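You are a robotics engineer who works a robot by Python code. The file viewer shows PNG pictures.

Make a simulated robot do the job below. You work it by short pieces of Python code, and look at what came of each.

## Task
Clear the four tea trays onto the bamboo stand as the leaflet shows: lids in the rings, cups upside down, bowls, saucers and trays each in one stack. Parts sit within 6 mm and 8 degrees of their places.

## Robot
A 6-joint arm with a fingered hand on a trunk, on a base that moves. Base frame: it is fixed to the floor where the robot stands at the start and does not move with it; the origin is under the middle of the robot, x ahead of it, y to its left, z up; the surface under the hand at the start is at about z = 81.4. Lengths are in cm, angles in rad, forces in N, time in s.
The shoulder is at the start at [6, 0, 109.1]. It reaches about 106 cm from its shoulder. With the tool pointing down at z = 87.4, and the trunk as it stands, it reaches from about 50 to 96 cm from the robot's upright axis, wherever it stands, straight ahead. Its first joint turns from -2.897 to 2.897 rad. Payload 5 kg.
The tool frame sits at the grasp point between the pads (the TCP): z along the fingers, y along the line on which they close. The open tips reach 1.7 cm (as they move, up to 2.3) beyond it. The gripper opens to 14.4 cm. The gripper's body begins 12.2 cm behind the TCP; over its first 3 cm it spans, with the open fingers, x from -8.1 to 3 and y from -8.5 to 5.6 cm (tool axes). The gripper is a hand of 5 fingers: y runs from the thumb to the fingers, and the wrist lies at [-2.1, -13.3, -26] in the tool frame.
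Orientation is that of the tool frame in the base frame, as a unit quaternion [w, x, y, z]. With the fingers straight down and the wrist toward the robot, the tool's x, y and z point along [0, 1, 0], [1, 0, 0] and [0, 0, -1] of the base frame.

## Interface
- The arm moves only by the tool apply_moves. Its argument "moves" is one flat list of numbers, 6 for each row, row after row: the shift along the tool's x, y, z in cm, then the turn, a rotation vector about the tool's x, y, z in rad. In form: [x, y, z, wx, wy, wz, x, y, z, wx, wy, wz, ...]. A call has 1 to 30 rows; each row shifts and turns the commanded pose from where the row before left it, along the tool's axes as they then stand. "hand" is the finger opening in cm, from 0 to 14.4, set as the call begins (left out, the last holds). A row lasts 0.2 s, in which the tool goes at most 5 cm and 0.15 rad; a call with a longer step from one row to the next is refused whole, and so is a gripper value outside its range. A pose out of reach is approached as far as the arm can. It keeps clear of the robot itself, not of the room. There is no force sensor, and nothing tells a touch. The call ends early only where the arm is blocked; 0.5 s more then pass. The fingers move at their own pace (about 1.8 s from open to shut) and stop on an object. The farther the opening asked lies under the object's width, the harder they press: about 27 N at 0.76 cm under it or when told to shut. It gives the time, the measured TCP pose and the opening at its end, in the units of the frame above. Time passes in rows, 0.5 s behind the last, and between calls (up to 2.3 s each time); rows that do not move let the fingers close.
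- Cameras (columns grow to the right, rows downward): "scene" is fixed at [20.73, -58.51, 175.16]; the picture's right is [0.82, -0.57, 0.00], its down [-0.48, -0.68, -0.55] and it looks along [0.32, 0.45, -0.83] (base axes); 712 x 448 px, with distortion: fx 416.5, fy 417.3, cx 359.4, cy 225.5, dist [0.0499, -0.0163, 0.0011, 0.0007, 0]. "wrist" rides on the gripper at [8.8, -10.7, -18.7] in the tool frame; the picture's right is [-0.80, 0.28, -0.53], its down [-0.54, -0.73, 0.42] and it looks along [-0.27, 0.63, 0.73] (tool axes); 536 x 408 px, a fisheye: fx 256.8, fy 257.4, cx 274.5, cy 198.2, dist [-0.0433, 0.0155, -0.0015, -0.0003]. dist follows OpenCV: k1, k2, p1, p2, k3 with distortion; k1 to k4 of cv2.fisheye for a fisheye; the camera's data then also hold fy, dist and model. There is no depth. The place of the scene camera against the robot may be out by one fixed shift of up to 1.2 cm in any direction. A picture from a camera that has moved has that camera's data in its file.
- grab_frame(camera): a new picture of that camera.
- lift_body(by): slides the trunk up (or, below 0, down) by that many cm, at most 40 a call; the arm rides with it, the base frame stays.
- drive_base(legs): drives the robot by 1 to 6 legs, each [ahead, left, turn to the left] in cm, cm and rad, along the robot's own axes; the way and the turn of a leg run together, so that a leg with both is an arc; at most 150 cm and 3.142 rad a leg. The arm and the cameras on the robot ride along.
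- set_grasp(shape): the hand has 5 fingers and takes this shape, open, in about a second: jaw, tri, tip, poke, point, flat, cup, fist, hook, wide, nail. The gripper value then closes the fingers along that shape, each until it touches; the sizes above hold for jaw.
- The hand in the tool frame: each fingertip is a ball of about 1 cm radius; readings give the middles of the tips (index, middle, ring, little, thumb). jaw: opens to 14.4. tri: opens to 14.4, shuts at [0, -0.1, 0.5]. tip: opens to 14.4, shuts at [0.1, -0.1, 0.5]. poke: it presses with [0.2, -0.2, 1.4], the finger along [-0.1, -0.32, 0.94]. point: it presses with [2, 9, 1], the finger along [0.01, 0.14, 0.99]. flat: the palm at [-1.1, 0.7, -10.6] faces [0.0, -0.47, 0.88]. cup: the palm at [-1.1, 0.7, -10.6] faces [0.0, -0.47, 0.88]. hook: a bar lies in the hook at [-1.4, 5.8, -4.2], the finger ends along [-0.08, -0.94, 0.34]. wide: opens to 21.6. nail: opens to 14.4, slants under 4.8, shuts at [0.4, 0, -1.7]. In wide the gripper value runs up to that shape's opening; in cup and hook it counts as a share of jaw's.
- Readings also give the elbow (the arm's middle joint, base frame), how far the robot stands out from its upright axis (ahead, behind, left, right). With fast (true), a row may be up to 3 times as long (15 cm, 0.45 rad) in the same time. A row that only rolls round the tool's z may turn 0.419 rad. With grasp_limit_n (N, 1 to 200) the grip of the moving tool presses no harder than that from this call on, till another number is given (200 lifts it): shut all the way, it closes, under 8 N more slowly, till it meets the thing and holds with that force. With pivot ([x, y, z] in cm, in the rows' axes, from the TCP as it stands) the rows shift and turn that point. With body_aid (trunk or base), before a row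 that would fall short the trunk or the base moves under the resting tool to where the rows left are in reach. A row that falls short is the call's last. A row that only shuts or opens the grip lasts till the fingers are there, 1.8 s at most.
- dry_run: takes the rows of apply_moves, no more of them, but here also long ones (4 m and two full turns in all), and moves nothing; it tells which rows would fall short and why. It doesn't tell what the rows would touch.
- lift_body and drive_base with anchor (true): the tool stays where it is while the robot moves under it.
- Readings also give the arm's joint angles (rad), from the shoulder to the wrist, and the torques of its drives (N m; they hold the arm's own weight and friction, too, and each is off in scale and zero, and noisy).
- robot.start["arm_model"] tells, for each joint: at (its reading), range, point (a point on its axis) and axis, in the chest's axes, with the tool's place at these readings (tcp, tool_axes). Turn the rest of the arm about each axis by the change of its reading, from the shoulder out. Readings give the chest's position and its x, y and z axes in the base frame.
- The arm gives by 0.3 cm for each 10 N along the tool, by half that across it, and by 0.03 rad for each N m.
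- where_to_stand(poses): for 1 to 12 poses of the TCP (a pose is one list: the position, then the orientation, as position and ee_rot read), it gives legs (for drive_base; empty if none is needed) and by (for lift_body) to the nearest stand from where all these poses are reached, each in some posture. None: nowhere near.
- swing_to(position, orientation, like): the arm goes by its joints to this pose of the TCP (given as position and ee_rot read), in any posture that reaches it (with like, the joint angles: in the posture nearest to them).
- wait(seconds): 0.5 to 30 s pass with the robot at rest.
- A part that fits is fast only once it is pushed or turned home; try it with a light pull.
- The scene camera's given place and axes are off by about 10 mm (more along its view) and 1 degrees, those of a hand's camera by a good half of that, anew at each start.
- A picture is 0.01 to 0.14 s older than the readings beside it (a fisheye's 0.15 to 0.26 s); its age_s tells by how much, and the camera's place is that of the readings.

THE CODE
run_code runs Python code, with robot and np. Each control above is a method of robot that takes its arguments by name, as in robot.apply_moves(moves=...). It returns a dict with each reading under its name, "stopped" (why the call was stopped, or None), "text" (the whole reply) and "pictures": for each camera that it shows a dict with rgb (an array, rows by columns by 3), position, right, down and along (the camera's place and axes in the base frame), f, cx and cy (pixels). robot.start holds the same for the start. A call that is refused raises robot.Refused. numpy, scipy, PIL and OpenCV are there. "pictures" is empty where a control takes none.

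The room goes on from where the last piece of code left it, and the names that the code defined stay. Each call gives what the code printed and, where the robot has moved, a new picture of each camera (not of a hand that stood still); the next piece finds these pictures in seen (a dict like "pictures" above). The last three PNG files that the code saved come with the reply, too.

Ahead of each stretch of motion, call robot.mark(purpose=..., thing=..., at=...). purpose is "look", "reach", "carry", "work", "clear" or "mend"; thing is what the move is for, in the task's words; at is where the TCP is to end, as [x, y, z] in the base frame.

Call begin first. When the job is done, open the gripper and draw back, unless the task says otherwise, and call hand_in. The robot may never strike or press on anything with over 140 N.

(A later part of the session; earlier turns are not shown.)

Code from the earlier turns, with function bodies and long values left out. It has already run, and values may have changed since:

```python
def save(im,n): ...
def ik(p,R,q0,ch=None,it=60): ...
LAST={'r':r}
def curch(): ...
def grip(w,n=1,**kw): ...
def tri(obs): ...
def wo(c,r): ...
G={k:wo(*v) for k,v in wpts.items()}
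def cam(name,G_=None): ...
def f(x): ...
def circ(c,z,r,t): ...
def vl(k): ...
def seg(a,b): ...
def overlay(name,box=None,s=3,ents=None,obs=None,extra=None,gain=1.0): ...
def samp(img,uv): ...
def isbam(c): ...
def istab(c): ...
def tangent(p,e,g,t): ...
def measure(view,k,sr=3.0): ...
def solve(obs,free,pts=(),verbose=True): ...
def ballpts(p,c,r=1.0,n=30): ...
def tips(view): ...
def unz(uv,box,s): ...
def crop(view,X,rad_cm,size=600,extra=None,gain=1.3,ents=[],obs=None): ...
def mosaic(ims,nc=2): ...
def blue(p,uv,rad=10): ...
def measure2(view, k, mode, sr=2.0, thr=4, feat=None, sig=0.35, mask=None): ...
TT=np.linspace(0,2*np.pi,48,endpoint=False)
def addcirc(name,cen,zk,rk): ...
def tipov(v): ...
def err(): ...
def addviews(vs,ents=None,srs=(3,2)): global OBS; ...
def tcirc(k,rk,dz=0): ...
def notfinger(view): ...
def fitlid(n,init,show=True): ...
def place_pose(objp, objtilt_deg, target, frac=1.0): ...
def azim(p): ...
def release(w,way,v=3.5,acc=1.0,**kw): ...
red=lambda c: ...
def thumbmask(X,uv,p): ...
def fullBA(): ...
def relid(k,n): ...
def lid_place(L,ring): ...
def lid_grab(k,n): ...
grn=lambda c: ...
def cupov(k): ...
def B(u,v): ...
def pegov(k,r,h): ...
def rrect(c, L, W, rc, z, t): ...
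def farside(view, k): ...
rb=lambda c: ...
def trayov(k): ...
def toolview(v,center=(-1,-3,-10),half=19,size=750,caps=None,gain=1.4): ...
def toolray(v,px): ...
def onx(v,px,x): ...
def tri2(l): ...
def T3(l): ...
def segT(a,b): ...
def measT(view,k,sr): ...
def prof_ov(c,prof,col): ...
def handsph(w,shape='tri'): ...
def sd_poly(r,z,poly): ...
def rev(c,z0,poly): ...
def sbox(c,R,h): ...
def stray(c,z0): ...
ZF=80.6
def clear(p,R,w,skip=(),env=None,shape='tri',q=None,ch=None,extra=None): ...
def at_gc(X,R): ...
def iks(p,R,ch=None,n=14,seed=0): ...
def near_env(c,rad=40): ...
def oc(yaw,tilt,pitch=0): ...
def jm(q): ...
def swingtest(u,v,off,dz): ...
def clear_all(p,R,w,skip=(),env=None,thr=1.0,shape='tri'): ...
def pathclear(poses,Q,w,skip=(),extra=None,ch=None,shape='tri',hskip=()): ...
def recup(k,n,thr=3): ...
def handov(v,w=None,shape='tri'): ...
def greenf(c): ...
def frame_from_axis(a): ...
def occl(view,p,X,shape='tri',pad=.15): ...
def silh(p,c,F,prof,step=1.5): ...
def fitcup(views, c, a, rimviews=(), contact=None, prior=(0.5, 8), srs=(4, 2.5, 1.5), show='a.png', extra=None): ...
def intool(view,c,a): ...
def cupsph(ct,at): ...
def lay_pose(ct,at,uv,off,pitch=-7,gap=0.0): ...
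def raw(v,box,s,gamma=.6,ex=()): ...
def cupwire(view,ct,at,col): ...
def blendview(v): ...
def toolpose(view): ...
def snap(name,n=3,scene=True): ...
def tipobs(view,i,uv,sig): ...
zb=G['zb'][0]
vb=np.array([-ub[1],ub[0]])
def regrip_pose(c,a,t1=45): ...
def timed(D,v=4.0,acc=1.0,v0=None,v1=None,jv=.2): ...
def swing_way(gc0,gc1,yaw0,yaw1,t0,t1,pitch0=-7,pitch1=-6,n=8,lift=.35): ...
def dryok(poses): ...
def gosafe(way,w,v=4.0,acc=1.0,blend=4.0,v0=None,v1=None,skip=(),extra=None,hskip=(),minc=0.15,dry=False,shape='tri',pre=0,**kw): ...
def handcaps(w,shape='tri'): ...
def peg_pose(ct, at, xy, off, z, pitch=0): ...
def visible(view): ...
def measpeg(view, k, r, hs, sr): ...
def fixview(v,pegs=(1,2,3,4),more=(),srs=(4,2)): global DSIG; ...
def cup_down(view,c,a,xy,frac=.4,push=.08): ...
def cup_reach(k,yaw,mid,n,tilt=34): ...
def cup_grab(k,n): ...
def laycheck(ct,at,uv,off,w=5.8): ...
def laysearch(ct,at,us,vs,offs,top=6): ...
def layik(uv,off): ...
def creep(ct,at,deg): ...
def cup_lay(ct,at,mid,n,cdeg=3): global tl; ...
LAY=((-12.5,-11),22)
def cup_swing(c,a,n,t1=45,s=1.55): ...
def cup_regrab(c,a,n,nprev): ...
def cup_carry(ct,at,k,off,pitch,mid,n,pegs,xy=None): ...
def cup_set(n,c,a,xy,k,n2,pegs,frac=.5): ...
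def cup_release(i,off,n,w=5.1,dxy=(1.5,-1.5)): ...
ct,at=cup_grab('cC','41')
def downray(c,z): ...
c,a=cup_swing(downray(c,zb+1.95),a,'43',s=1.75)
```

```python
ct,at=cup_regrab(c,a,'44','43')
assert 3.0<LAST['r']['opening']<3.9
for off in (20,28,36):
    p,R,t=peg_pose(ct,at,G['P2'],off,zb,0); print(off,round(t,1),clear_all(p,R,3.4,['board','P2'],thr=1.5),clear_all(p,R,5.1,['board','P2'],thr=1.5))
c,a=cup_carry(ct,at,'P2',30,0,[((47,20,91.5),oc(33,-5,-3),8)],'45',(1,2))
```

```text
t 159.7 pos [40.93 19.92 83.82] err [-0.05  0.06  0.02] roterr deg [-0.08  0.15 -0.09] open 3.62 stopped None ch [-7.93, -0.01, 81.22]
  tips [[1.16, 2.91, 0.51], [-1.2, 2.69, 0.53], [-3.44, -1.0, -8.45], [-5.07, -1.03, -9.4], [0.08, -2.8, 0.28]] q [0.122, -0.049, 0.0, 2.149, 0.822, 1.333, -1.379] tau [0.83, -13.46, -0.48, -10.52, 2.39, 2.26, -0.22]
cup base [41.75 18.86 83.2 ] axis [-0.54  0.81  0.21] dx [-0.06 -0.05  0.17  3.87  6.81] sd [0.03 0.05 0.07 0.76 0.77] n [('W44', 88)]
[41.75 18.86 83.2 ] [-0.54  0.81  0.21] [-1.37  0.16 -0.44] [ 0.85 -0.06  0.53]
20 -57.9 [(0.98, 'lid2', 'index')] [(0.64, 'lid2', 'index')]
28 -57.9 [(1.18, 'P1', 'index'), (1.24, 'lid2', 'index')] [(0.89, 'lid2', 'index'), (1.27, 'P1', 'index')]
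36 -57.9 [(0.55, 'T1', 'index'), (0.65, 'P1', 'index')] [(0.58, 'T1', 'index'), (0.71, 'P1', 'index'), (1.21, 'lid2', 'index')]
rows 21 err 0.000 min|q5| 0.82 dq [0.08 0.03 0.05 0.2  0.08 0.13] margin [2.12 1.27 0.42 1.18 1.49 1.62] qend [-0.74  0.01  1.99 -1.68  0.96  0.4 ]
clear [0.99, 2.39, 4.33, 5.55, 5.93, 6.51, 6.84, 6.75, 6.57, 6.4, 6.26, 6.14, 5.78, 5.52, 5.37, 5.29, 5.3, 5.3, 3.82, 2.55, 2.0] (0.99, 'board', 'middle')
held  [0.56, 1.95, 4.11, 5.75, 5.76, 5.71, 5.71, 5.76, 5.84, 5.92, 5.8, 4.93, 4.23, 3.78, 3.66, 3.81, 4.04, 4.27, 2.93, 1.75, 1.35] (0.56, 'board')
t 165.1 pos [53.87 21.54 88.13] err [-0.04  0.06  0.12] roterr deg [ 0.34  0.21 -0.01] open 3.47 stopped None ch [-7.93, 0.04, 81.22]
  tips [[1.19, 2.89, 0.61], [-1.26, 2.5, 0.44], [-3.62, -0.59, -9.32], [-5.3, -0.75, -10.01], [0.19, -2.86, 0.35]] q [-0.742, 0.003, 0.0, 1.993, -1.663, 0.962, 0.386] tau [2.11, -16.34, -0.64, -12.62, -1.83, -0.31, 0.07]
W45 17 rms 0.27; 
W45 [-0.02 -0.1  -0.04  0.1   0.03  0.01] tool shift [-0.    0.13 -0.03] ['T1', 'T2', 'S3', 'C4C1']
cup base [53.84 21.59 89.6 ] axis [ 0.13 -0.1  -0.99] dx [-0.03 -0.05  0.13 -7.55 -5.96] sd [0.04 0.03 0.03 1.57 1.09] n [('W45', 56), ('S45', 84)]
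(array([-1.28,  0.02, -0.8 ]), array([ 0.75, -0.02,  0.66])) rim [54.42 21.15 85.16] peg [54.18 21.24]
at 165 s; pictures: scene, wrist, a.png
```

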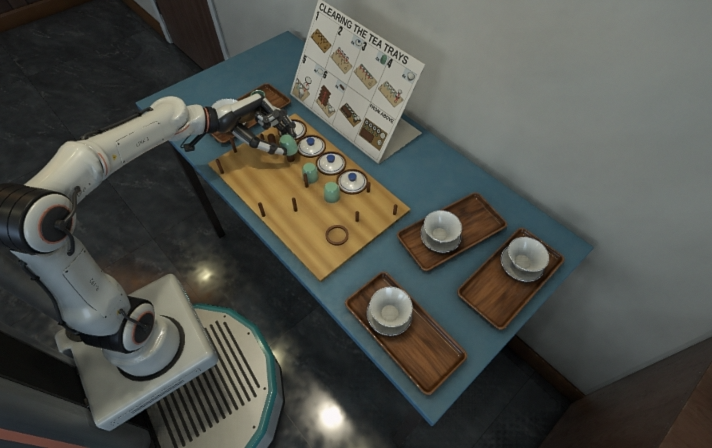

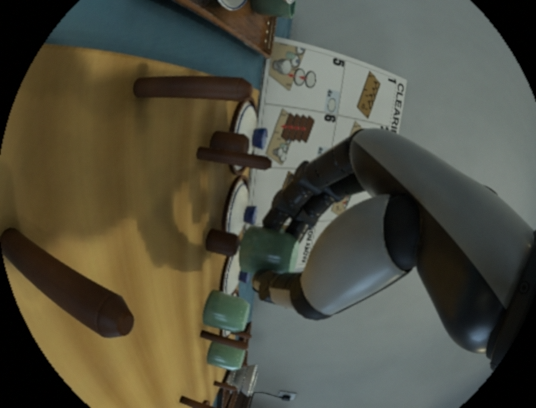

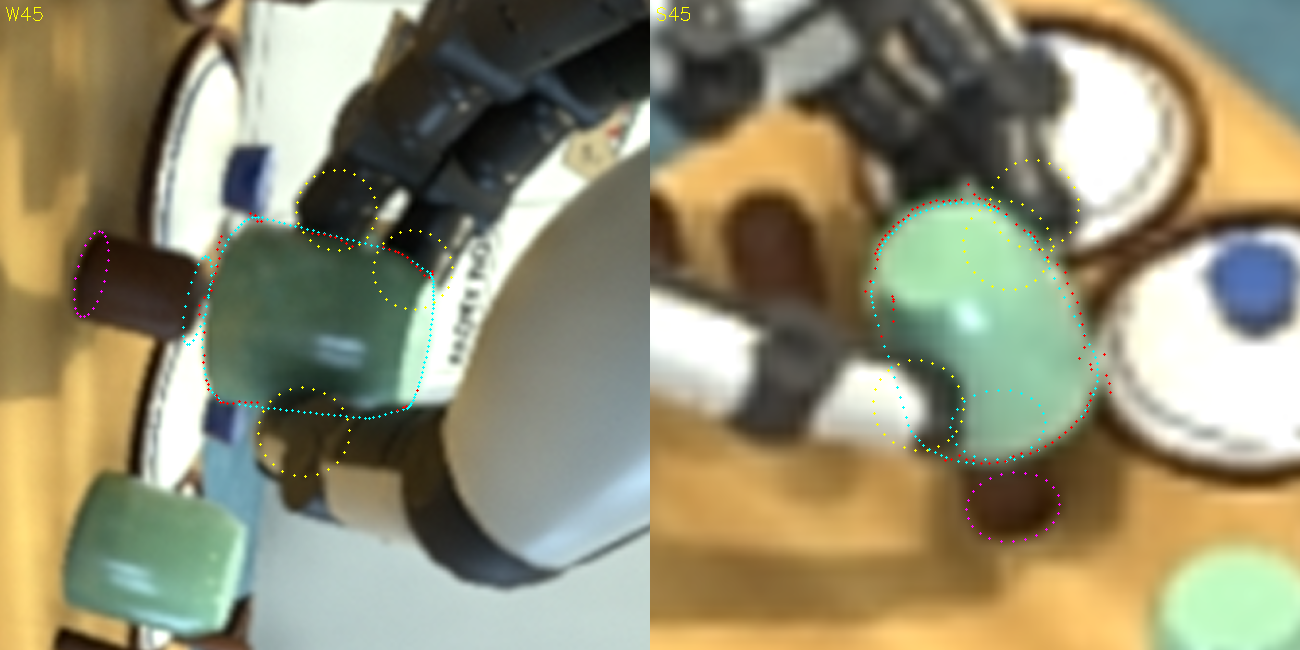

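```python
def cup_set(n,c,a,xy,k,n2,pegs,frac=.5):
    p1,R1=cup_down('W'+n,c,a,xy,frac,push=.16)
    gosafe([(np.r_[p1[:2],p1[2]+2.9],R1),(p1,R1)],3.4,v=1.5,acc=.45,blend=.6,skip=[k])
    snap(n2,4); G['dW'+n2]=G['dW'+n]*.5
    pm,Rm=toolpose('W'+n2); ct,at=intool('W'+n,c,a)
    c,a=fitcup(['W'+n2,'S'+n2],pm+Rm@ct,Rm@at,[],prior=(.3,6),contact=tips('W'+n2)[[0,1,4]],extra=pegov(k,1.1,2.8))
    print(intool('W'+n2,c,a),'rim',c+a*4.42,'peg',G[k]); return c,a
c,a=cup_set('45',c,a,G['P2'],'P2','46',(1,),frac=.9)
```

```text
clear at end [(0.58, 'board', 'index'), (0.7, 'P2', 'thumb')] [(0.61, 'board', 'index'), (0.83, 'lid2', 'index')]
rows 8 err 0.000 min|q5| 0.84 dq [0.02 0.01 0.02 0.07 0.03 0.04] margin [2.12 1.47 0.57 1.2  1.9  2.61] qend [-0.69  0.03  1.99 -1.49  0.84  0.37]
clear [3.72, 3.74, 3.71, 3.48, 2.82, 1.61, 0.84, 0.5] (0.5, 'board', 'index')
t 167.0 pos [53.87 21.3  84.26] err [-0.14 -0.02  0.04] roterr deg [-0.26 -0.11  0.03] open 3.34 stopped None ch [-7.92, 0.04, 81.22]
  tips [[1.19, 2.89, 0.61], [-1.26, 2.5, 0.44], [-3.62, -0.59, -9.32], [-5.3, -0.75, -10.01], [-0.09, -2.77, 0.46]] q [-0.688, 0.023, 0.0, 1.991, -1.492, 0.843, 0.367] tau [0.99, -16.06, -1.2, -11.98, -1.62, -0.56, 0.05]
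cup base [53.9  21.14 85.82] axis [ 0.09 -0.03 -0.99] dx [ 0.09 -0.1   0.09 -4.12 -0.7 ] sd [0.04 0.02 0.02 1.02 1.  ] n [('W46', 92), ('S46', 81)]
(array([-1.35, -0.08, -0.84]), array([0.71, 0.03, 0.7 ])) rim [54.29 20.99 81.42] peg [54.18 21.24]
at 167 s; pictures: scene, wrist, a.png
```

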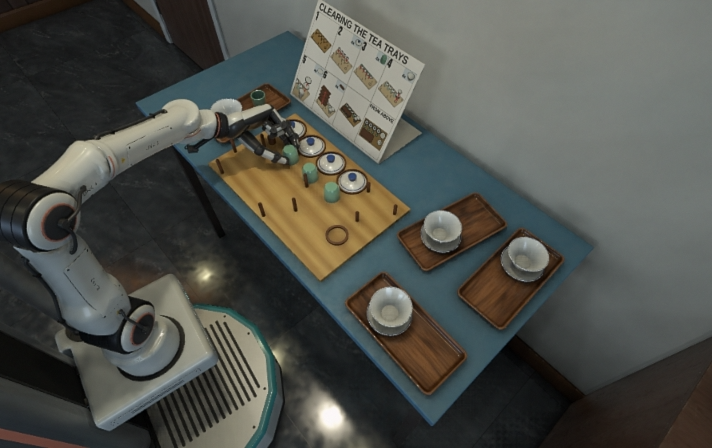

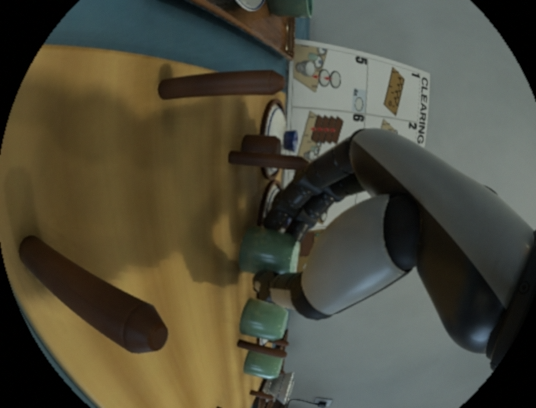

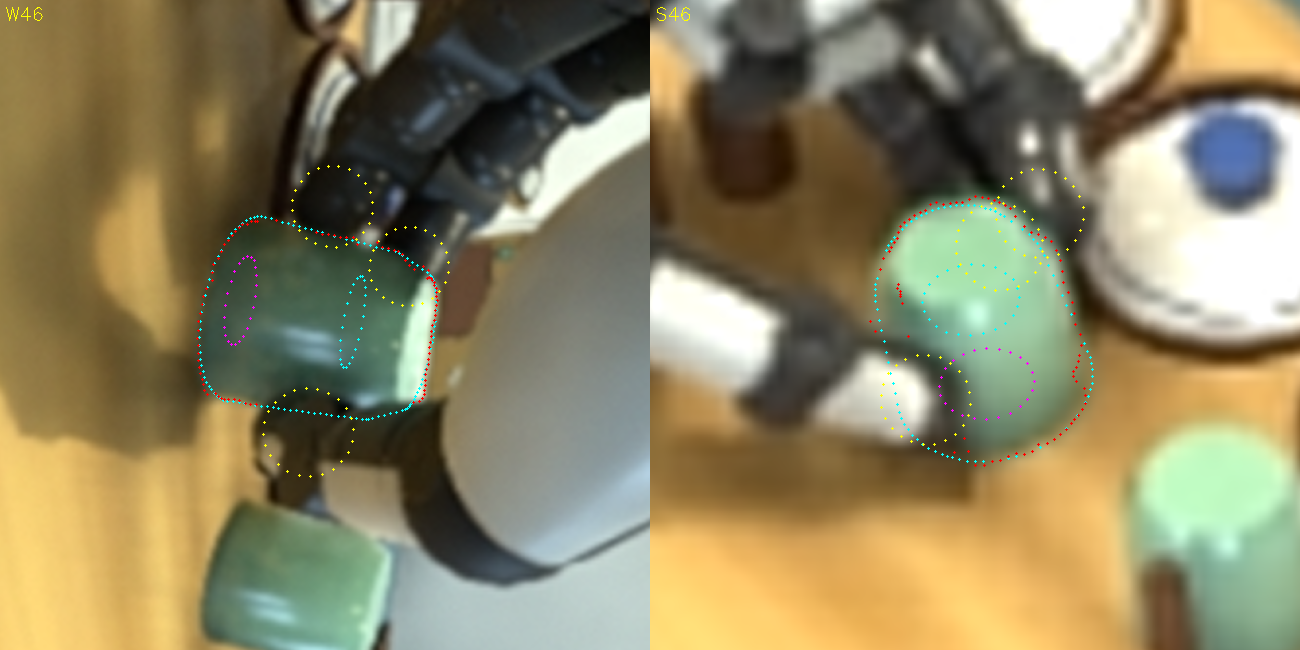

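```python
cup_release(2,28,'47',dxy=(0,2))
for yaw in range(15,65,8):
    R=oc(yaw,34,-3); p=at_gc(np.r_[G['cL'],ZF+3.1],R); q,e,_=ik(p,R,np.array([-np.radians(azim(p)),.7,1.4,.2,.8,-.2]),curch()); q2,e2,_=ik(p+[0,0,7],R,q,curch())
    print(yaw,clear_all(p,R,5.8,['cL'],thr=2.5),q,round(e,3),q2[2].round(2),round(e2,3))
```

```text
rows 9 err 0.000 min|q5| 0.84 dq [0.01 0.01 0.06 0.1  0.02 0.09] margin [2.17 1.45 0.57 1.37 1.92 2.63] qend [-0.67  0.    1.75 -1.14  0.94 -0.  ]
clear [0.38, 0.42, 0.49, 0.61, 0.96, 2.59, 4.13, 4.99, 5.36] (0.38, 'cup2', 'index')
t 170.3 pos [53.9  23.24 92.79] err [-0.11 -0.08  0.07] roterr deg [-0.23  0.16  0.  ] open 4.97 stopped None ch [-7.93, 0.04, 81.22]
  tips [[1.24, 3.58, 0.62], [-1.26, 3.59, 0.6], [-3.48, -1.0, -7.84], [-5.08, -1.19, -8.92], [0.02, -3.69, 0.42]] q [-0.67, -0.002, 0.0, 1.751, -1.136, 0.948, -0.014] tau [1.41, -16.29, -1.4, -12.88, -1.4, -2.1, 0.09]
W47 125 rms 0.55; 
W47 [ 0.04 -0.19  0.25 -0.11 -0.18 -0.15] tool shift [ 0.25  0.1  -0.1 ] ['T1', 'T2', 'T6', 'S1', 'S3', 'C1C2', 'C2C3', 'C4C1', 'L1', 'L2']
cup base [54.14 20.97 85.83] axis [ 0.    0.03 -1.  ] dx [-0.04 -0.21 -0.01 -0.08  1.62] sd [0.03 0.02 0.03 1.49 1.16] n [('W47', 81), ('S47', 98)]
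rim [54.15 21.09 81.41] [54.18 21.24]
15 [(-0.08, 'bL', 'thumb'), (1.05, 'sL', 'thumb'), (1.61, 'yL', 'middle'), (2.11, 'table', 'middle')] [-0.51  0.39  1.49  0.49  0.57 -0.16] 0.0 1.36 0.0
23 [(0.55, 'bL', 'thumb'), (1.21, 'sL', 'thumb'), (1.61, 'yL', 'middle'), (2.11, 'table', 'middle')] [-0.47  0.45  1.41  0.58  0.72 -0.41] 0.0 1.27 0.0
31 [(1.27, 'bL', 'thumb'), (1.45, 'sL', 'thumb'), (1.61, 'yL', 'middle'), (2.11, 'table', 'middle')] [-0.43  0.52  1.3   0.59  0.89 -0.6 ] 0.0 1.15 0.0
39 [(1.61, 'yL', 'middle'), (1.76, 'sL', 'thumb'), (2.01, 'bL', 'thumb'), (2.11, 'table', 'middle')] [-0.41  0.61  1.16  0.57  1.07 -0.75] 0.0 1.0 0.0
47 [(1.61, 'yL', 'middle'), (2.11, 'table', 'middle'), (2.16, 'sL', 'thumb')] [-0.39  0.71  1.    0.51  1.27 -0.88] 0.0 0.8 0.0
55 [(1.61, 'yL', 'middle'), (2.11, 'table', 'middle')] [-0.38  0.85  0.77  0.44  1.48 -0.99] 0.0 0.46 0.0
63 [(1.61, 'yL', 'middle'), (2.11, 'table', 'middle')] [-0.38  1.1   0.32  0.3   1.79 -1.06] 0.0 0.33 0.078
at 170 s; pictures: scene, wrist, b.png
```

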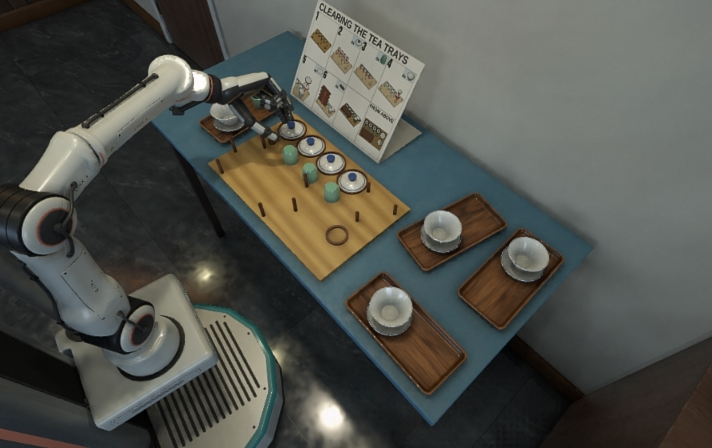

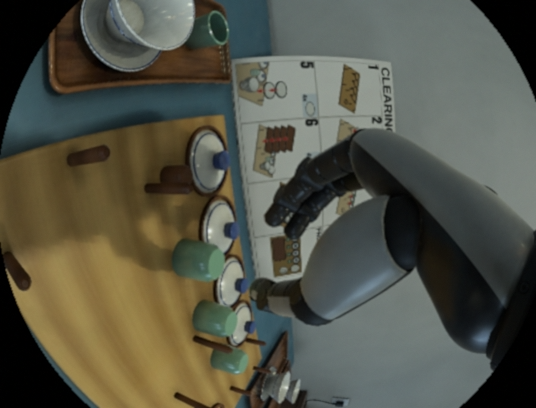

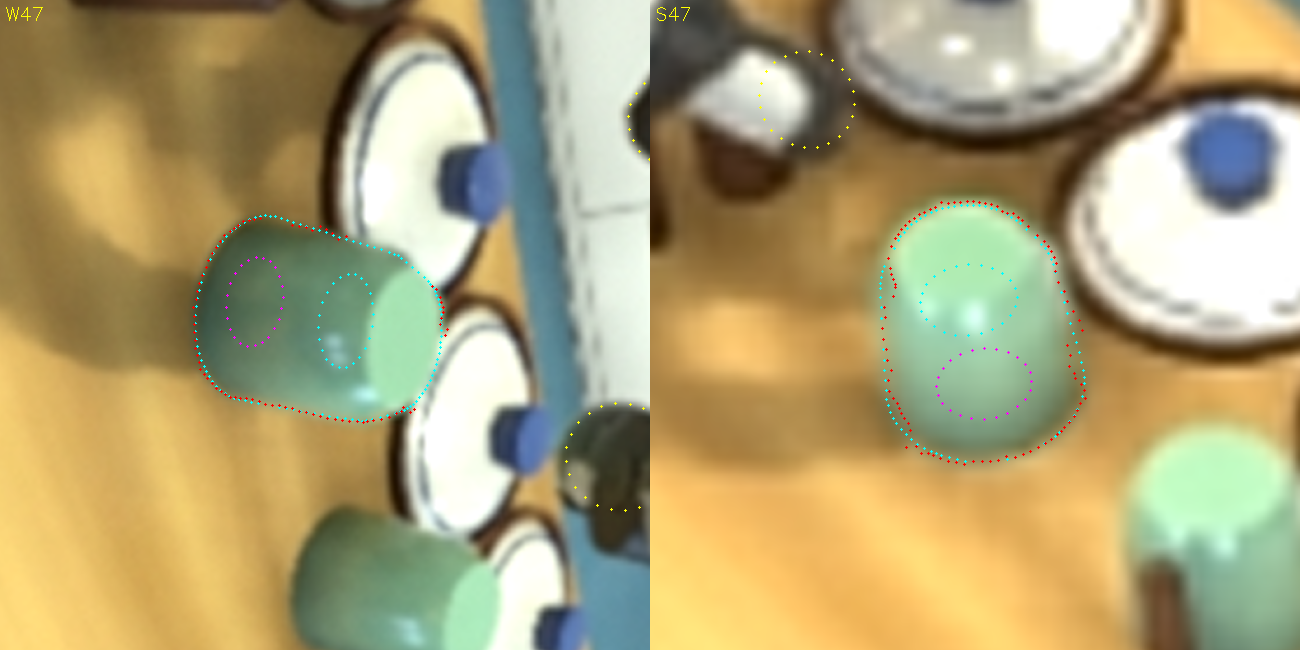

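```python
cup_reach('cL',38,[((55.5,37,94),oc(37,-5,-3),8)],'48')
```

```text
rows 14 err 0.000 min|q5| 0.94 dq [0.03 0.06 0.1  0.18 0.03 0.08] margin [2.19 1.46 0.81 1.73 1.69 2.32] qend [-0.41  0.59  1.1   0.5   1.12 -0.68]
clear [5.44, 5.55, 5.98, 5.2, 5.06, 5.84, 7.16, 6.85, 5.78, 4.96, 4.43, 2.97, 2.09, 1.62] (1.62, 'cL', 'middle')
t 173.7 pos [58.05 47.34 87.84] err [ 0.08  0.03 -0.1 ] roterr deg [ 0.03  0.29 -0.05] open 5.72 stopped None ch [-7.88, 0.09, 81.02]
  tips [[1.24, 3.97, 0.62], [-1.22, 3.94, 0.6], [-3.48, -1.0, -7.84], [-5.08, -1.19, -8.92], [0.07, -4.07, 0.37]] q [-0.41, 0.578, 0.0, 1.112, 0.503, 1.124, -0.679] tau [0.82, -28.2, -1.16, -12.39, 1.9, -0.61, -0.1]
W48 48 rms 0.45; 
cL [57.8  47.57] -> [57.88 47.54]
at 174 s; pictures: scene, wrist, a.png
```

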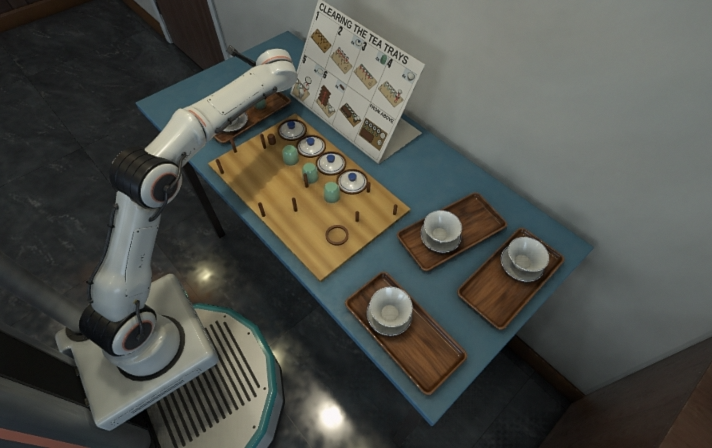

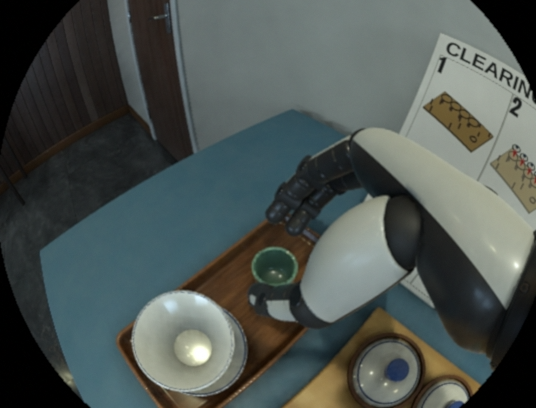

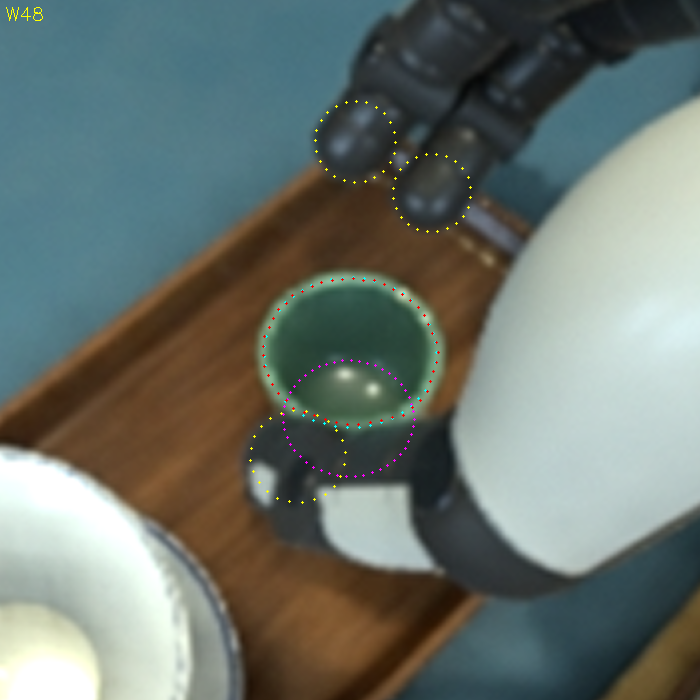

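```python
ct,at=cup_grab('cL','49')
assert 3.2<LAST['r']['opening']<4.1
print(laycheck(ct,at,*LAY))
c,a=cup_lay(ct,at,[((49,33,94),oc(33,-8,-5),8)],'50',cdeg=1.5)
print(tips('W50')[[0,1,4],2]-zb)
```

```text
rows 5 err 0.000 min|q5| 1.05 dq [0.   0.01 0.03 0.02 0.02 0.02] margin [2.45 1.47 1.08 2.29 1.74 2.27] qend [-0.41  0.59  1.19  0.57  1.05 -0.74]
t 175.1 pos [57.85 47.11 84.2 ] err [-0.06 -0.1  -0.01] roterr deg [ 0.03  0.29 -0.05] open 5.72 stopped None ch [-7.87, 0.09, 81.02]
  tips [[1.24, 3.97, 0.62], [-1.22, 3.94, 0.6], [-3.48, -1.0, -7.84], [-5.08, -1.19, -8.92], [0.07, -4.07, 0.37]] q [-0.408, 0.581, 0.0, 1.194, 0.572, 1.054, -0.737] tau [1.16, -27.43, -0.66, -12.59, 1.84, -0.24, -0.19]
t 176.4 pos [57.84 47.1  84.22] err [-0.07 -0.11  0.01] roterr deg [-0.09  0.11 -0.18] open 3.5 stopped None ch [-7.87, 0.09, 81.02]
  tips [[1.1, 2.84, 0.61], [-1.27, 2.78, 0.66], [-3.5, -1.01, -8.0], [-5.07, -1.02, -8.93], [0.02, -3.07, 0.41]] q [-0.41, 0.581, 0.0, 1.194, 0.571, 1.054, -0.737] tau [1.3, -28.02, -0.09, -12.68, 1.91, -0.38, -0.1]
cup base [57.68 47.37 80.52] axis [-0.02 -0.05  1.  ] dx [-0.25 -0.28 -0.08  1.03  2.88] sd [0.05 0.06 0.07 1.14 1.04] n [('W49', 55), ('W49', 46)]
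[-1.82 -0.17  3.24] [ 0.54  0.   -0.84]
(0.74, 'T3', 'palm')
rows 24 err 0.000 min|q5| 0.94 dq [0.06 0.1  0.1  0.19 0.08 0.11] margin [1.84 1.26 0.33 1.15 1.48 2.26] qend [-1.03 -0.13  2.24 -1.71  1.33  0.56]
clear [2.21, 2.35, 2.69, 3.77, 4.39, 4.76, 5.56, 6.36, 6.08, 5.96, 6.01, 5.4, 5.2, 5.62, 6.15, 6.7, 6.85, 5.22, 3.78, 2.65, 1.85, 1.14, 0.54, 0.25] (0.25, 'board', 'index')
held  [0.46, 1.8, 3.87, 3.72, 3.19, 3.05, 3.77, 5.1, 4.17, 3.43, 3.08, 3.58, 5.0, 6.45, 6.78, 6.52, 6.35, 5.98, 4.45, 2.88, 1.64, 0.71, 0.11, -0.18] (-0.18, 'board')
t 181.7 pos [40.   21.91 83.86] err [-0.08  0.07  0.15] roterr deg [-0.08  0.27 -0.1 ] open 3.39 stopped None ch [-7.85, 0.04, 81.07]
  tips [[1.16, 2.7, 0.66], [-1.3, 2.67, 0.53], [-3.45, -0.61, -9.4], [-5.29, -0.78, -10.04], [0.02, -3.07, 0.41]] q [-1.026, -0.133, 0.0, 2.232, -1.702, 1.335, 0.553] tau [1.23, -11.41, -0.16, -11.05, -2.17, 0.03, 0.0]
cup base [41.64 18.78 83.51] axis [-0.49  0.87  0.03] dx [-0.06  0.12  0.09 -0.18 -4.15] sd [0.04 0.11 0.12 2.27 3.24] n [('S50', 86)]
[1.41 3.45 1.8 ]
at 182 s; pictures: scene, wrist, a.png
```

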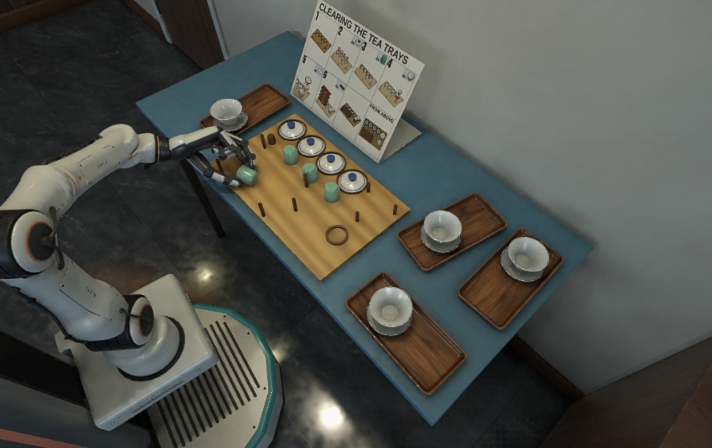

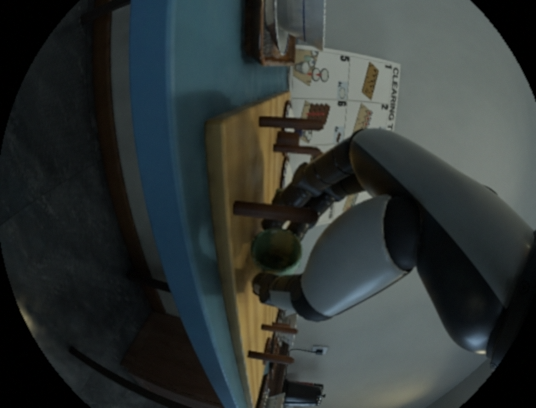

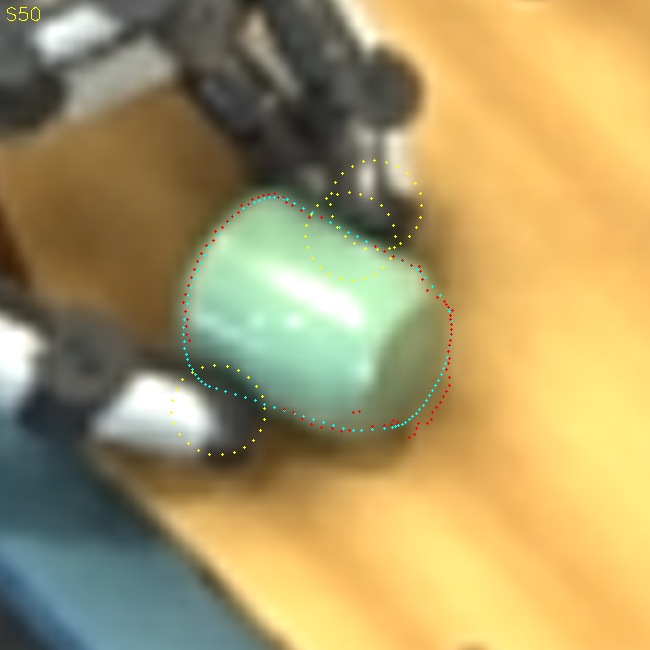

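```python
c,a=cup_swing(downray(c,zb+1.95),a,'51',s=1.7)
save(mosaic([raw(v,(225,195,325,310),6,gamma=.7,ex=tipov(v)) for v in ['W43','W51']]),'b.png')
ct0,at0=np.array([-1.3,0,-.55]),np.array([.76,-.03,.65])
for off in (45,52,58,64,70):
    p,R,t=peg_pose(ct0,at0/np.linalg.norm(at0),G['P1']+vb*.1,off,zb,0); q,e,_=ik(p,R,np.array([-.8,0,2,-1.4,.5,.3]),curch()); print(off,round(t,1),clear_all(p,R,3.4,['board','P1'],thr=1.8),clear_all(p,R,5.1,['board','P1'],thr=1.8),q,round(e,3))
```

```text
rows 21 err 0.000 min|q5| 0.64 dq [0.09 0.06 0.01 0.2  0.13 0.19] margin [1.84 1.08 0.33 1.15 1.52 1.61] qend [ 0.12 -0.04  2.14  0.82  1.34 -1.39]
clear [0.38, 0.42, 0.49, 0.56, 0.67, 0.77, 0.81, 0.81, 0.82, 0.83, 0.83, 0.83, 0.84, 0.84, 0.85, 0.82, 0.73, 0.65, 0.58, 0.53, 0.49] (0.38, 'board', 'index')
t 187.8 pos [40.77 19.96 83.83] err [-0.22 -0.07  0.03] roterr deg [ 0.1  -0.02 -0.14] open 5.49 stopped None ch [-7.82, -0.01, 81.07]
  tips [[1.3, 3.87, 0.54], [-1.17, 3.9, 0.56], [-3.53, -0.99, -7.86], [-5.11, -1.14, -8.79], [0.05, -4.05, 0.56]] q [0.12, -0.044, 0.0, 2.145, 0.82, 1.342, -1.391] tau [0.67, -12.92, -1.06, -10.43, 2.41, 2.04, -0.24]
W51 39 rms 0.18; 
W51 [-0.05 -0.12  0.07 -0.07  0.19  0.03] tool shift [0.09 0.06 0.03] ['T1', 'T4', 'T5', 'T6', 'C1C2', 'C4C1']
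cup base [41.76 19.11 83.11] axis [-0.55  0.81  0.23] dx [-0.03  0.07  0.14  3.96  7.73] sd [0.06 0.09 0.13 0.82 0.93] n [('W51', 111), ('S51', 35)]
in tool [-1.46  0.21 -0.32] [ 0.85 -0.06  0.52] s 1.7029993103860332 off axis [ 0.   -0.12 -0.02] tips z [3.41 1.67 5.43 4.96 1.69]
45 -49.5 [(-0.02, 'T1', 'thumb'), (1.62, 'bL', 'index')] [(0.67, 'T1', 'thumb'), (1.6, 'bL', 'index'), (1.77, 'lid1', 'index')] [-0.77  0.04  1.97 -1.43  0.65  0.32] 0.0
52 -49.5 [(0.34, 'T1', 'thumb'), (1.56, 'bL', 'index')] [(1.03, 'T1', 'thumb'), (1.51, 'bL', 'index')] [-0.72 -0.01  2.02 -1.38  0.48  0.28] 0.0
58 -49.5 [(0.66, 'T1', 'thumb'), (1.65, 'bL', 'index')] [(1.35, 'T1', 'thumb'), (1.55, 'bL', 'index')] [-0.67 -0.05  2.06 -1.28  0.32  0.18] 0.0
64 -49.5 [(0.98, 'T1', 'thumb')] [(1.66, 'T1', 'thumb'), (1.7, 'bL', 'index')] [-0.62 -0.07  2.09 -0.99  0.17 -0.1 ] 0.0
70 -49.5 [(1.3, 'T1', 'thumb')] [] [-0.56 -0.09  2.1   0.23  0.1  -1.36] 0.0
at 188 s; pictures: scene, wrist, a.png, b.png
```

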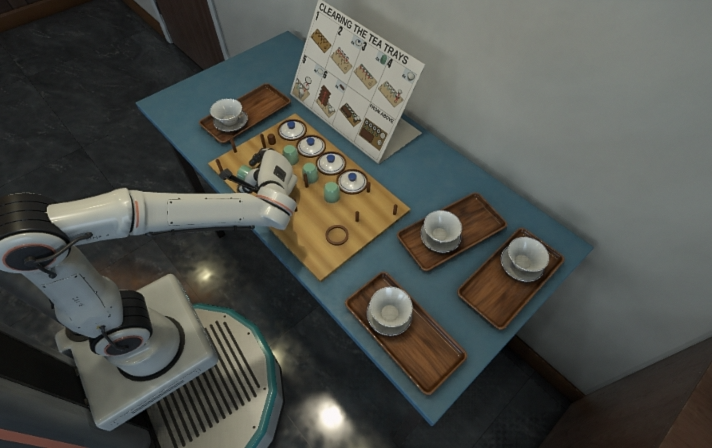

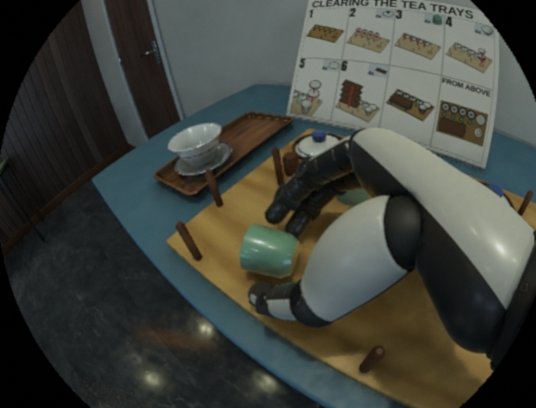

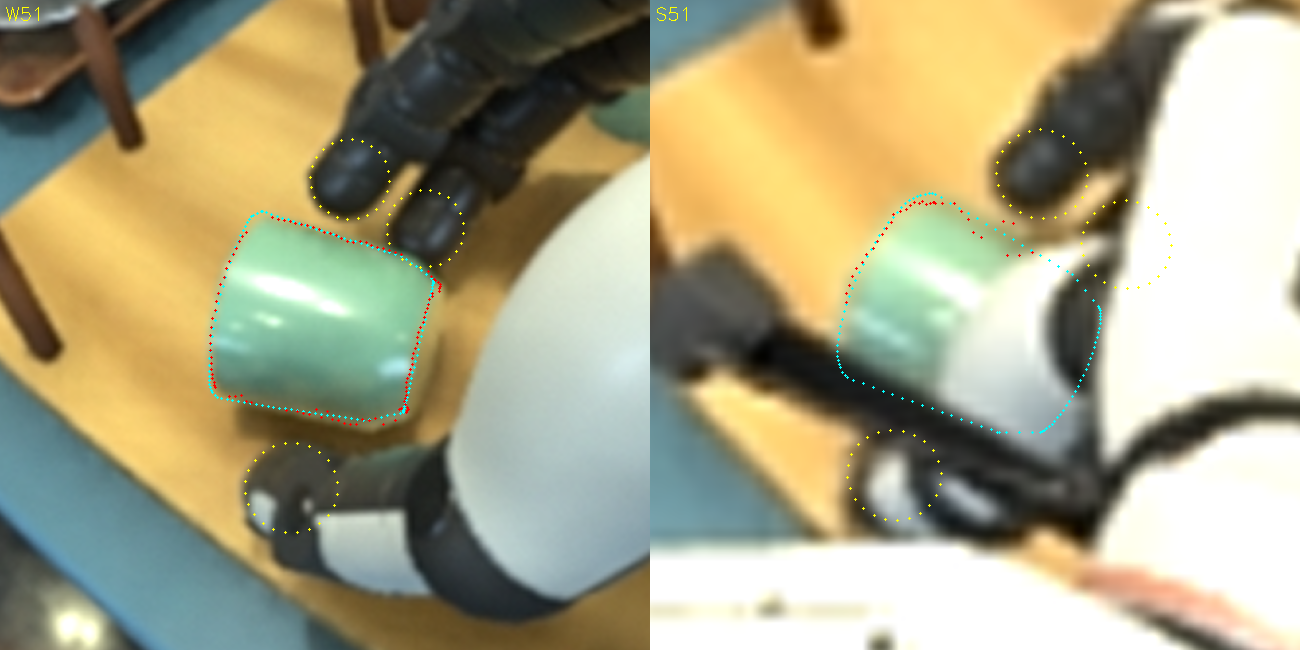

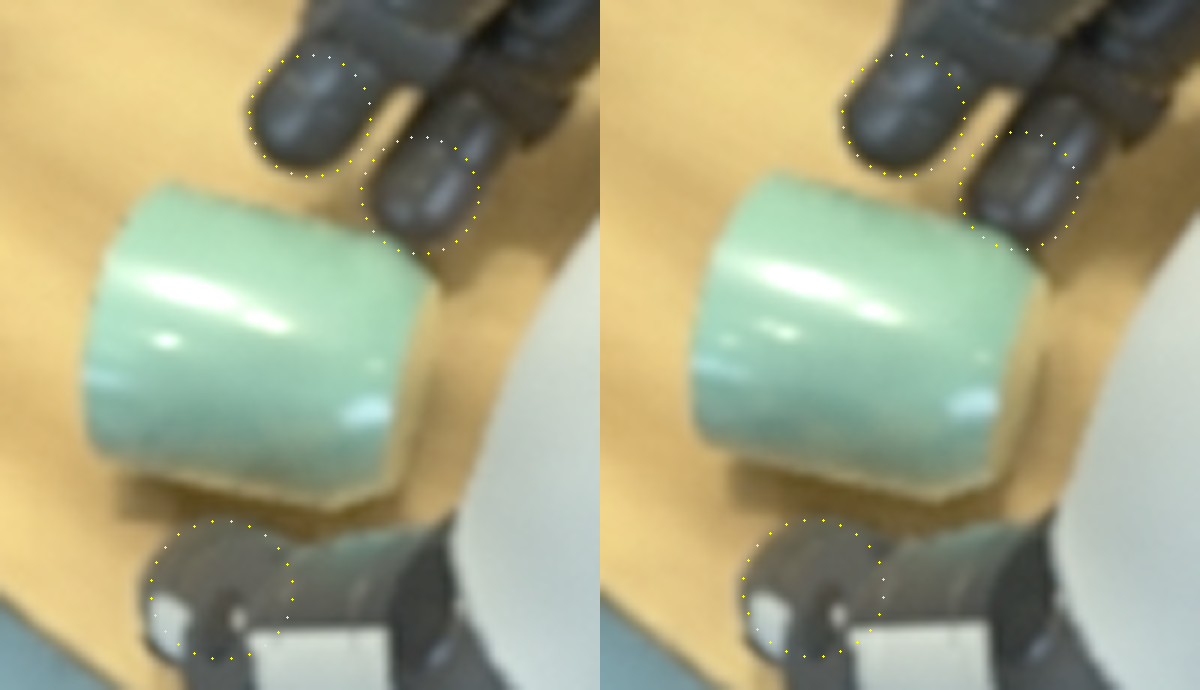

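```python
grip(0.0,1,grasp_limit_n=9)
assert 3.0<LAST['r']['opening']<3.9
snap('52',2)
ct,at=np.array([-1.35,.05,-.62]),np.array([.76,-.03,.65]); at/=np.linalg.norm(at)
c,a=cup_carry(ct,at,'P1',59,0,[((46,24,91.5),oc(38,-8,-3),6)],'53',(1,),xy=G['P1']+vb*.5)
```

```text
t 189.1 pos [40.78 19.94 83.83] err [-0.21 -0.09  0.03] roterr deg [-0.03 -0.25 -0.14] open 3.57 stopped None ch [-7.82, -0.01, 81.07]
  tips [[1.31, 2.73, 0.58], [-1.27, 2.5, 0.57], [-3.53, -0.99, -7.86], [-5.11, -1.14, -8.79], [0.01, -3.21, 0.39]] q [0.12, -0.044, 0.0, 2.145, 0.82, 1.342, -1.391] tau [1.45, -12.56, -1.58, -10.69, 2.32, 2.36, -0.38]
rows 21 err 0.000 min|q5| 0.34 dq [0.08 0.03 0.05 0.17 0.09 0.12] margin [2.21 1.28 0.42 1.87 1.48 1.61] qend [-0.66 -0.07  2.   -0.99  0.34 -0.14]
clear [0.98, 2.32, 4.25, 5.79, 5.78, 5.7, 5.74, 5.41, 4.97, 4.51, 3.96, 3.33, 2.87, 2.76, 2.88, 3.39, 3.79, 3.39, 2.16, 1.5, 1.25] (0.98, 'board', 'middle')
held  [0.49, 1.84, 3.9, 5.31, 5.26, 5.25, 5.29, 5.39, 5.54, 4.95, 4.0, 2.96, 2.01, 1.65, 2.01, 2.09, 1.8, 1.3, 0.78, 0.78, 0.78] (0.49, 'board')
t 194.3 pos [53.03 30.49 88.05] err [-0.03 -0.05  0.07] roterr deg [ 0.3   0.24 -0.03] open 3.47 stopped None ch [-7.82, 0.04, 81.07]
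  tips [[1.2, 2.59, 0.64], [-1.11, 2.46, 0.52], [-3.47, -0.65, -9.35], [-5.13, -0.88, -10.01], [-0.23, -3.03, 0.49]] q [-0.653, -0.079, 0.0, 2.0, -0.963, 0.34, -0.159] tau [1.44, -15.14, -1.13, -12.8, -0.31, -2.37, 0.02]
W53 17 rms 0.20; 
W53 [ 0.09 -0.27  0.09  0.14  0.06 -0.01] tool shift [0.01 0.35 0.05] ['T1', 'P1', 'C1C2', 'C4C1']
cup base [53.12 30.5  89.69] axis [ 0.03  0.01 -1.  ] dx [-0.18 -0.19  0.19 -2.11  0.2 ] sd [0.05 0.02 0.03 1.61 1.03] n [('W53', 54), ('S53', 72)]
(array([-1.4 , -0.23, -0.87]), array([ 0.74, -0.01,  0.67])) rim [53.27 30.54 85.2 ] peg [52.94 30.32]
at 194 s; pictures: scene, wrist, a.png
```

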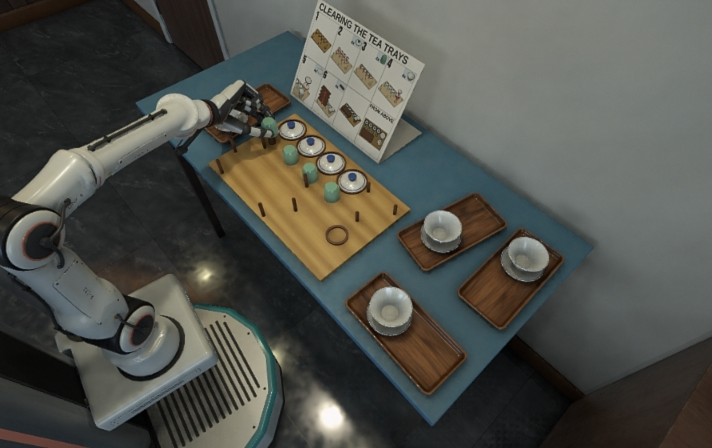

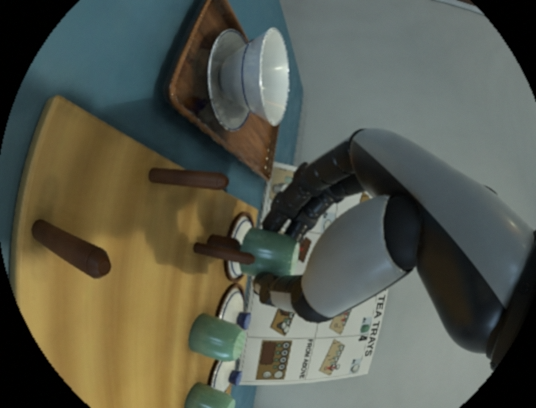

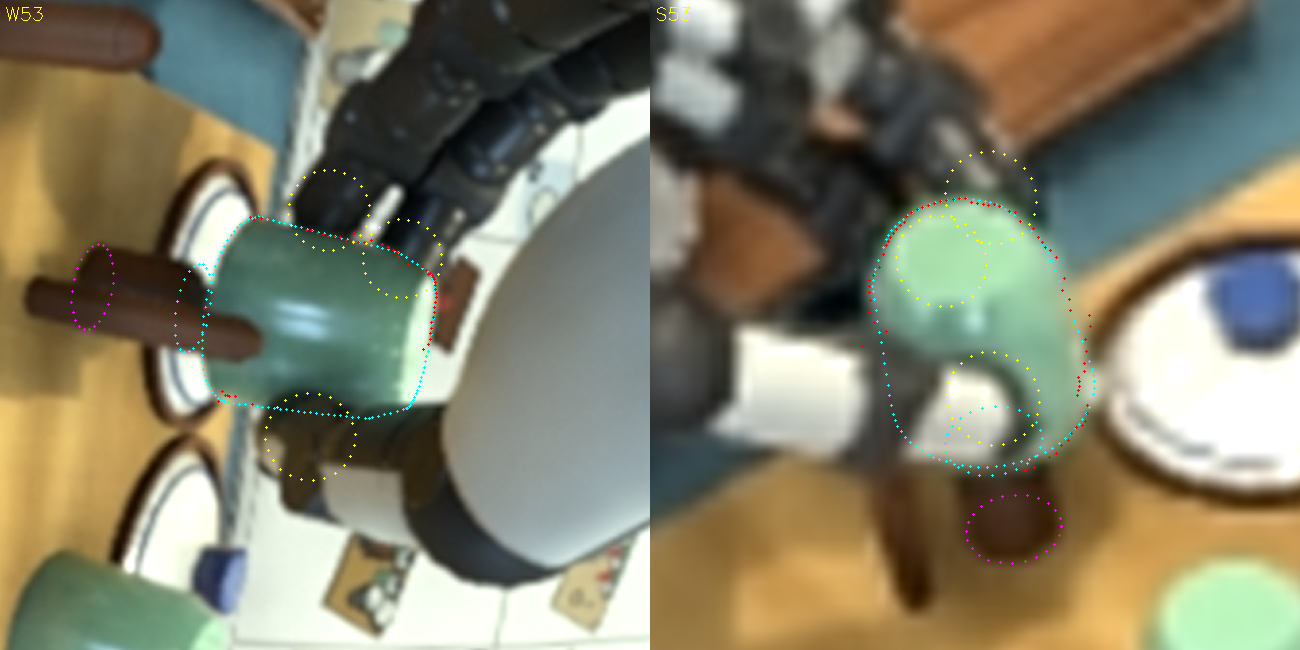

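```python
def pegwire(k,r,h): 
    return (circ(G[k],zb,r,TT[::3]),(255,0,255)),(circ(G[k],zb+h,r,TT[::3]),(255,0,255))
def wires(): 
    ex=[]
    for k in ['T1','T5','T6']: ex+=list(pegwire(k,.42,5.0))
    ex+=list(pegwire('P1',1.1,2.7)); return ex
d53=G['dW53'].copy(); ims=[]
for d in (d53*0,d53):
    G['dW53']=d; ims.append(overlay('W53',(20,150,280,380),3,ents=['T1','T5','T6','L1','L2','C4C1'],extra=wires(),gain=1.6))
save(mosaic(ims),'a.png')
```

```text
at 194 s; pictures: a.png
```

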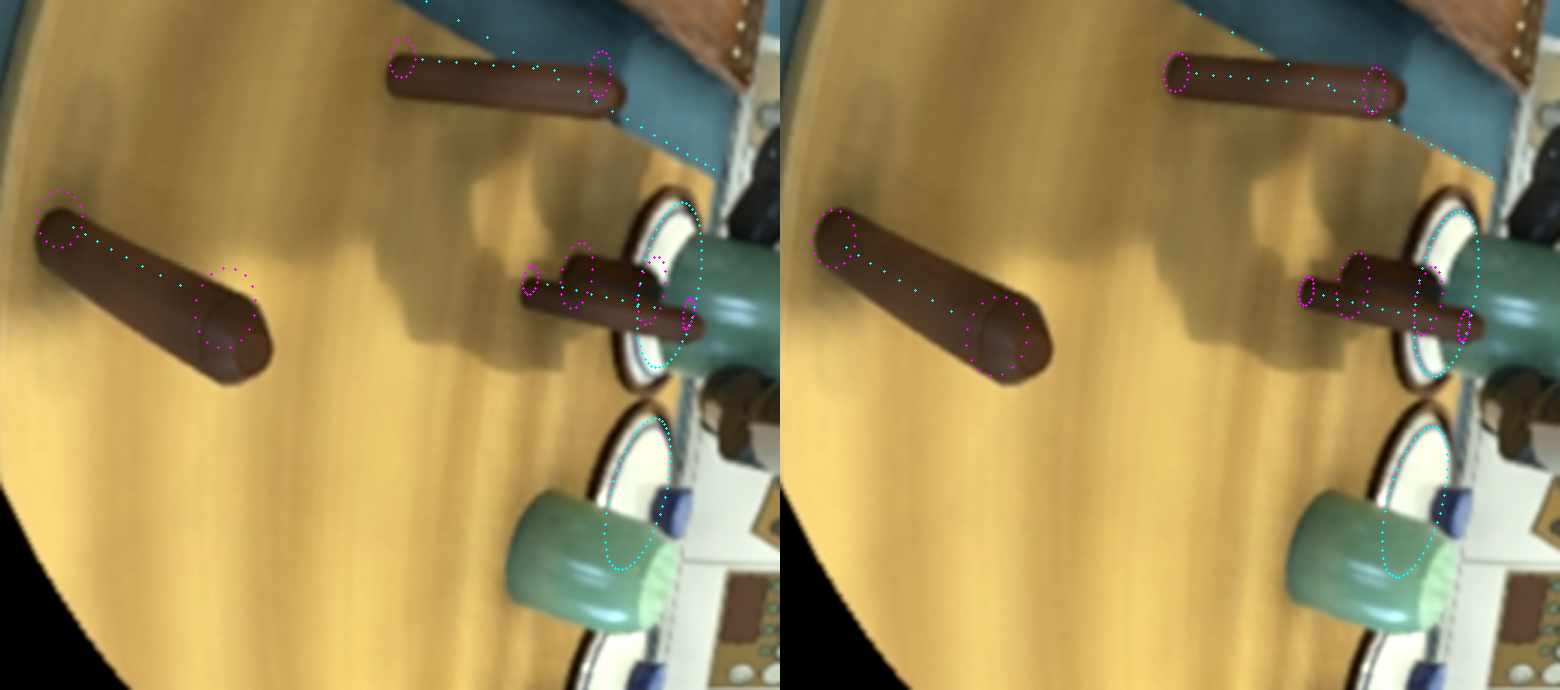

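```python
c,a=cup_set('53',c,a,G['P1']+vb*.1,'P1','54',(),frac=.6)
```

```text
clear at end [(0.42, 'P1', 'thumb'), (0.43, 'board', 'index'), (0.64, 'T1', 'thumb')] [(0.45, 'board', 'index')]
rows 7 err 0.000 min|q5| 0.29 dq [0.   0.01 0.01 0.06 0.01 0.07] margin [2.21 1.39 0.51 1.7  2.52 2.84] qend [-0.65 -0.04  2.05 -1.16  0.29  0.07]
clear [1.14, 0.99, 0.95, 0.95, 0.89, 0.51, 0.33] (0.33, 'board', 'index')
t 196.0 pos [52.77 30.47 84.04] err [-0.11  0.11 -0.03] roterr deg [0.02 0.18 0.02] open 3.47 stopped None ch [-7.82, 0.04, 81.07]
  tips [[1.2, 2.59, 0.64], [-1.11, 2.46, 0.52], [-3.47, -0.65, -9.35], [-5.13, -0.88, -10.01], [-0.23, -3.03, 0.49]] q [-0.649, -0.047, 0.0, 2.054, -1.143, 0.291, 0.054] tau [0.46, -15.38, -0.94, -12.2, -0.35, -1.43, 0.07]
cup base [52.98 30.31 85.66] axis [ 0.05 -0.01 -1.  ] dx [ 0.16  0.01 -0.04 -1.91 -0.53] sd [0.05 0.02 0.02 1.33 0.82] n [('W54', 88), ('S54', 68)]
(array([-1.41, -0.17, -0.8 ]), array([ 0.71, -0.01,  0.7 ])) rim [53.19 30.26 81.24] peg [52.94 30.32]
at 196 s; pictures: scene, wrist, a.png
```

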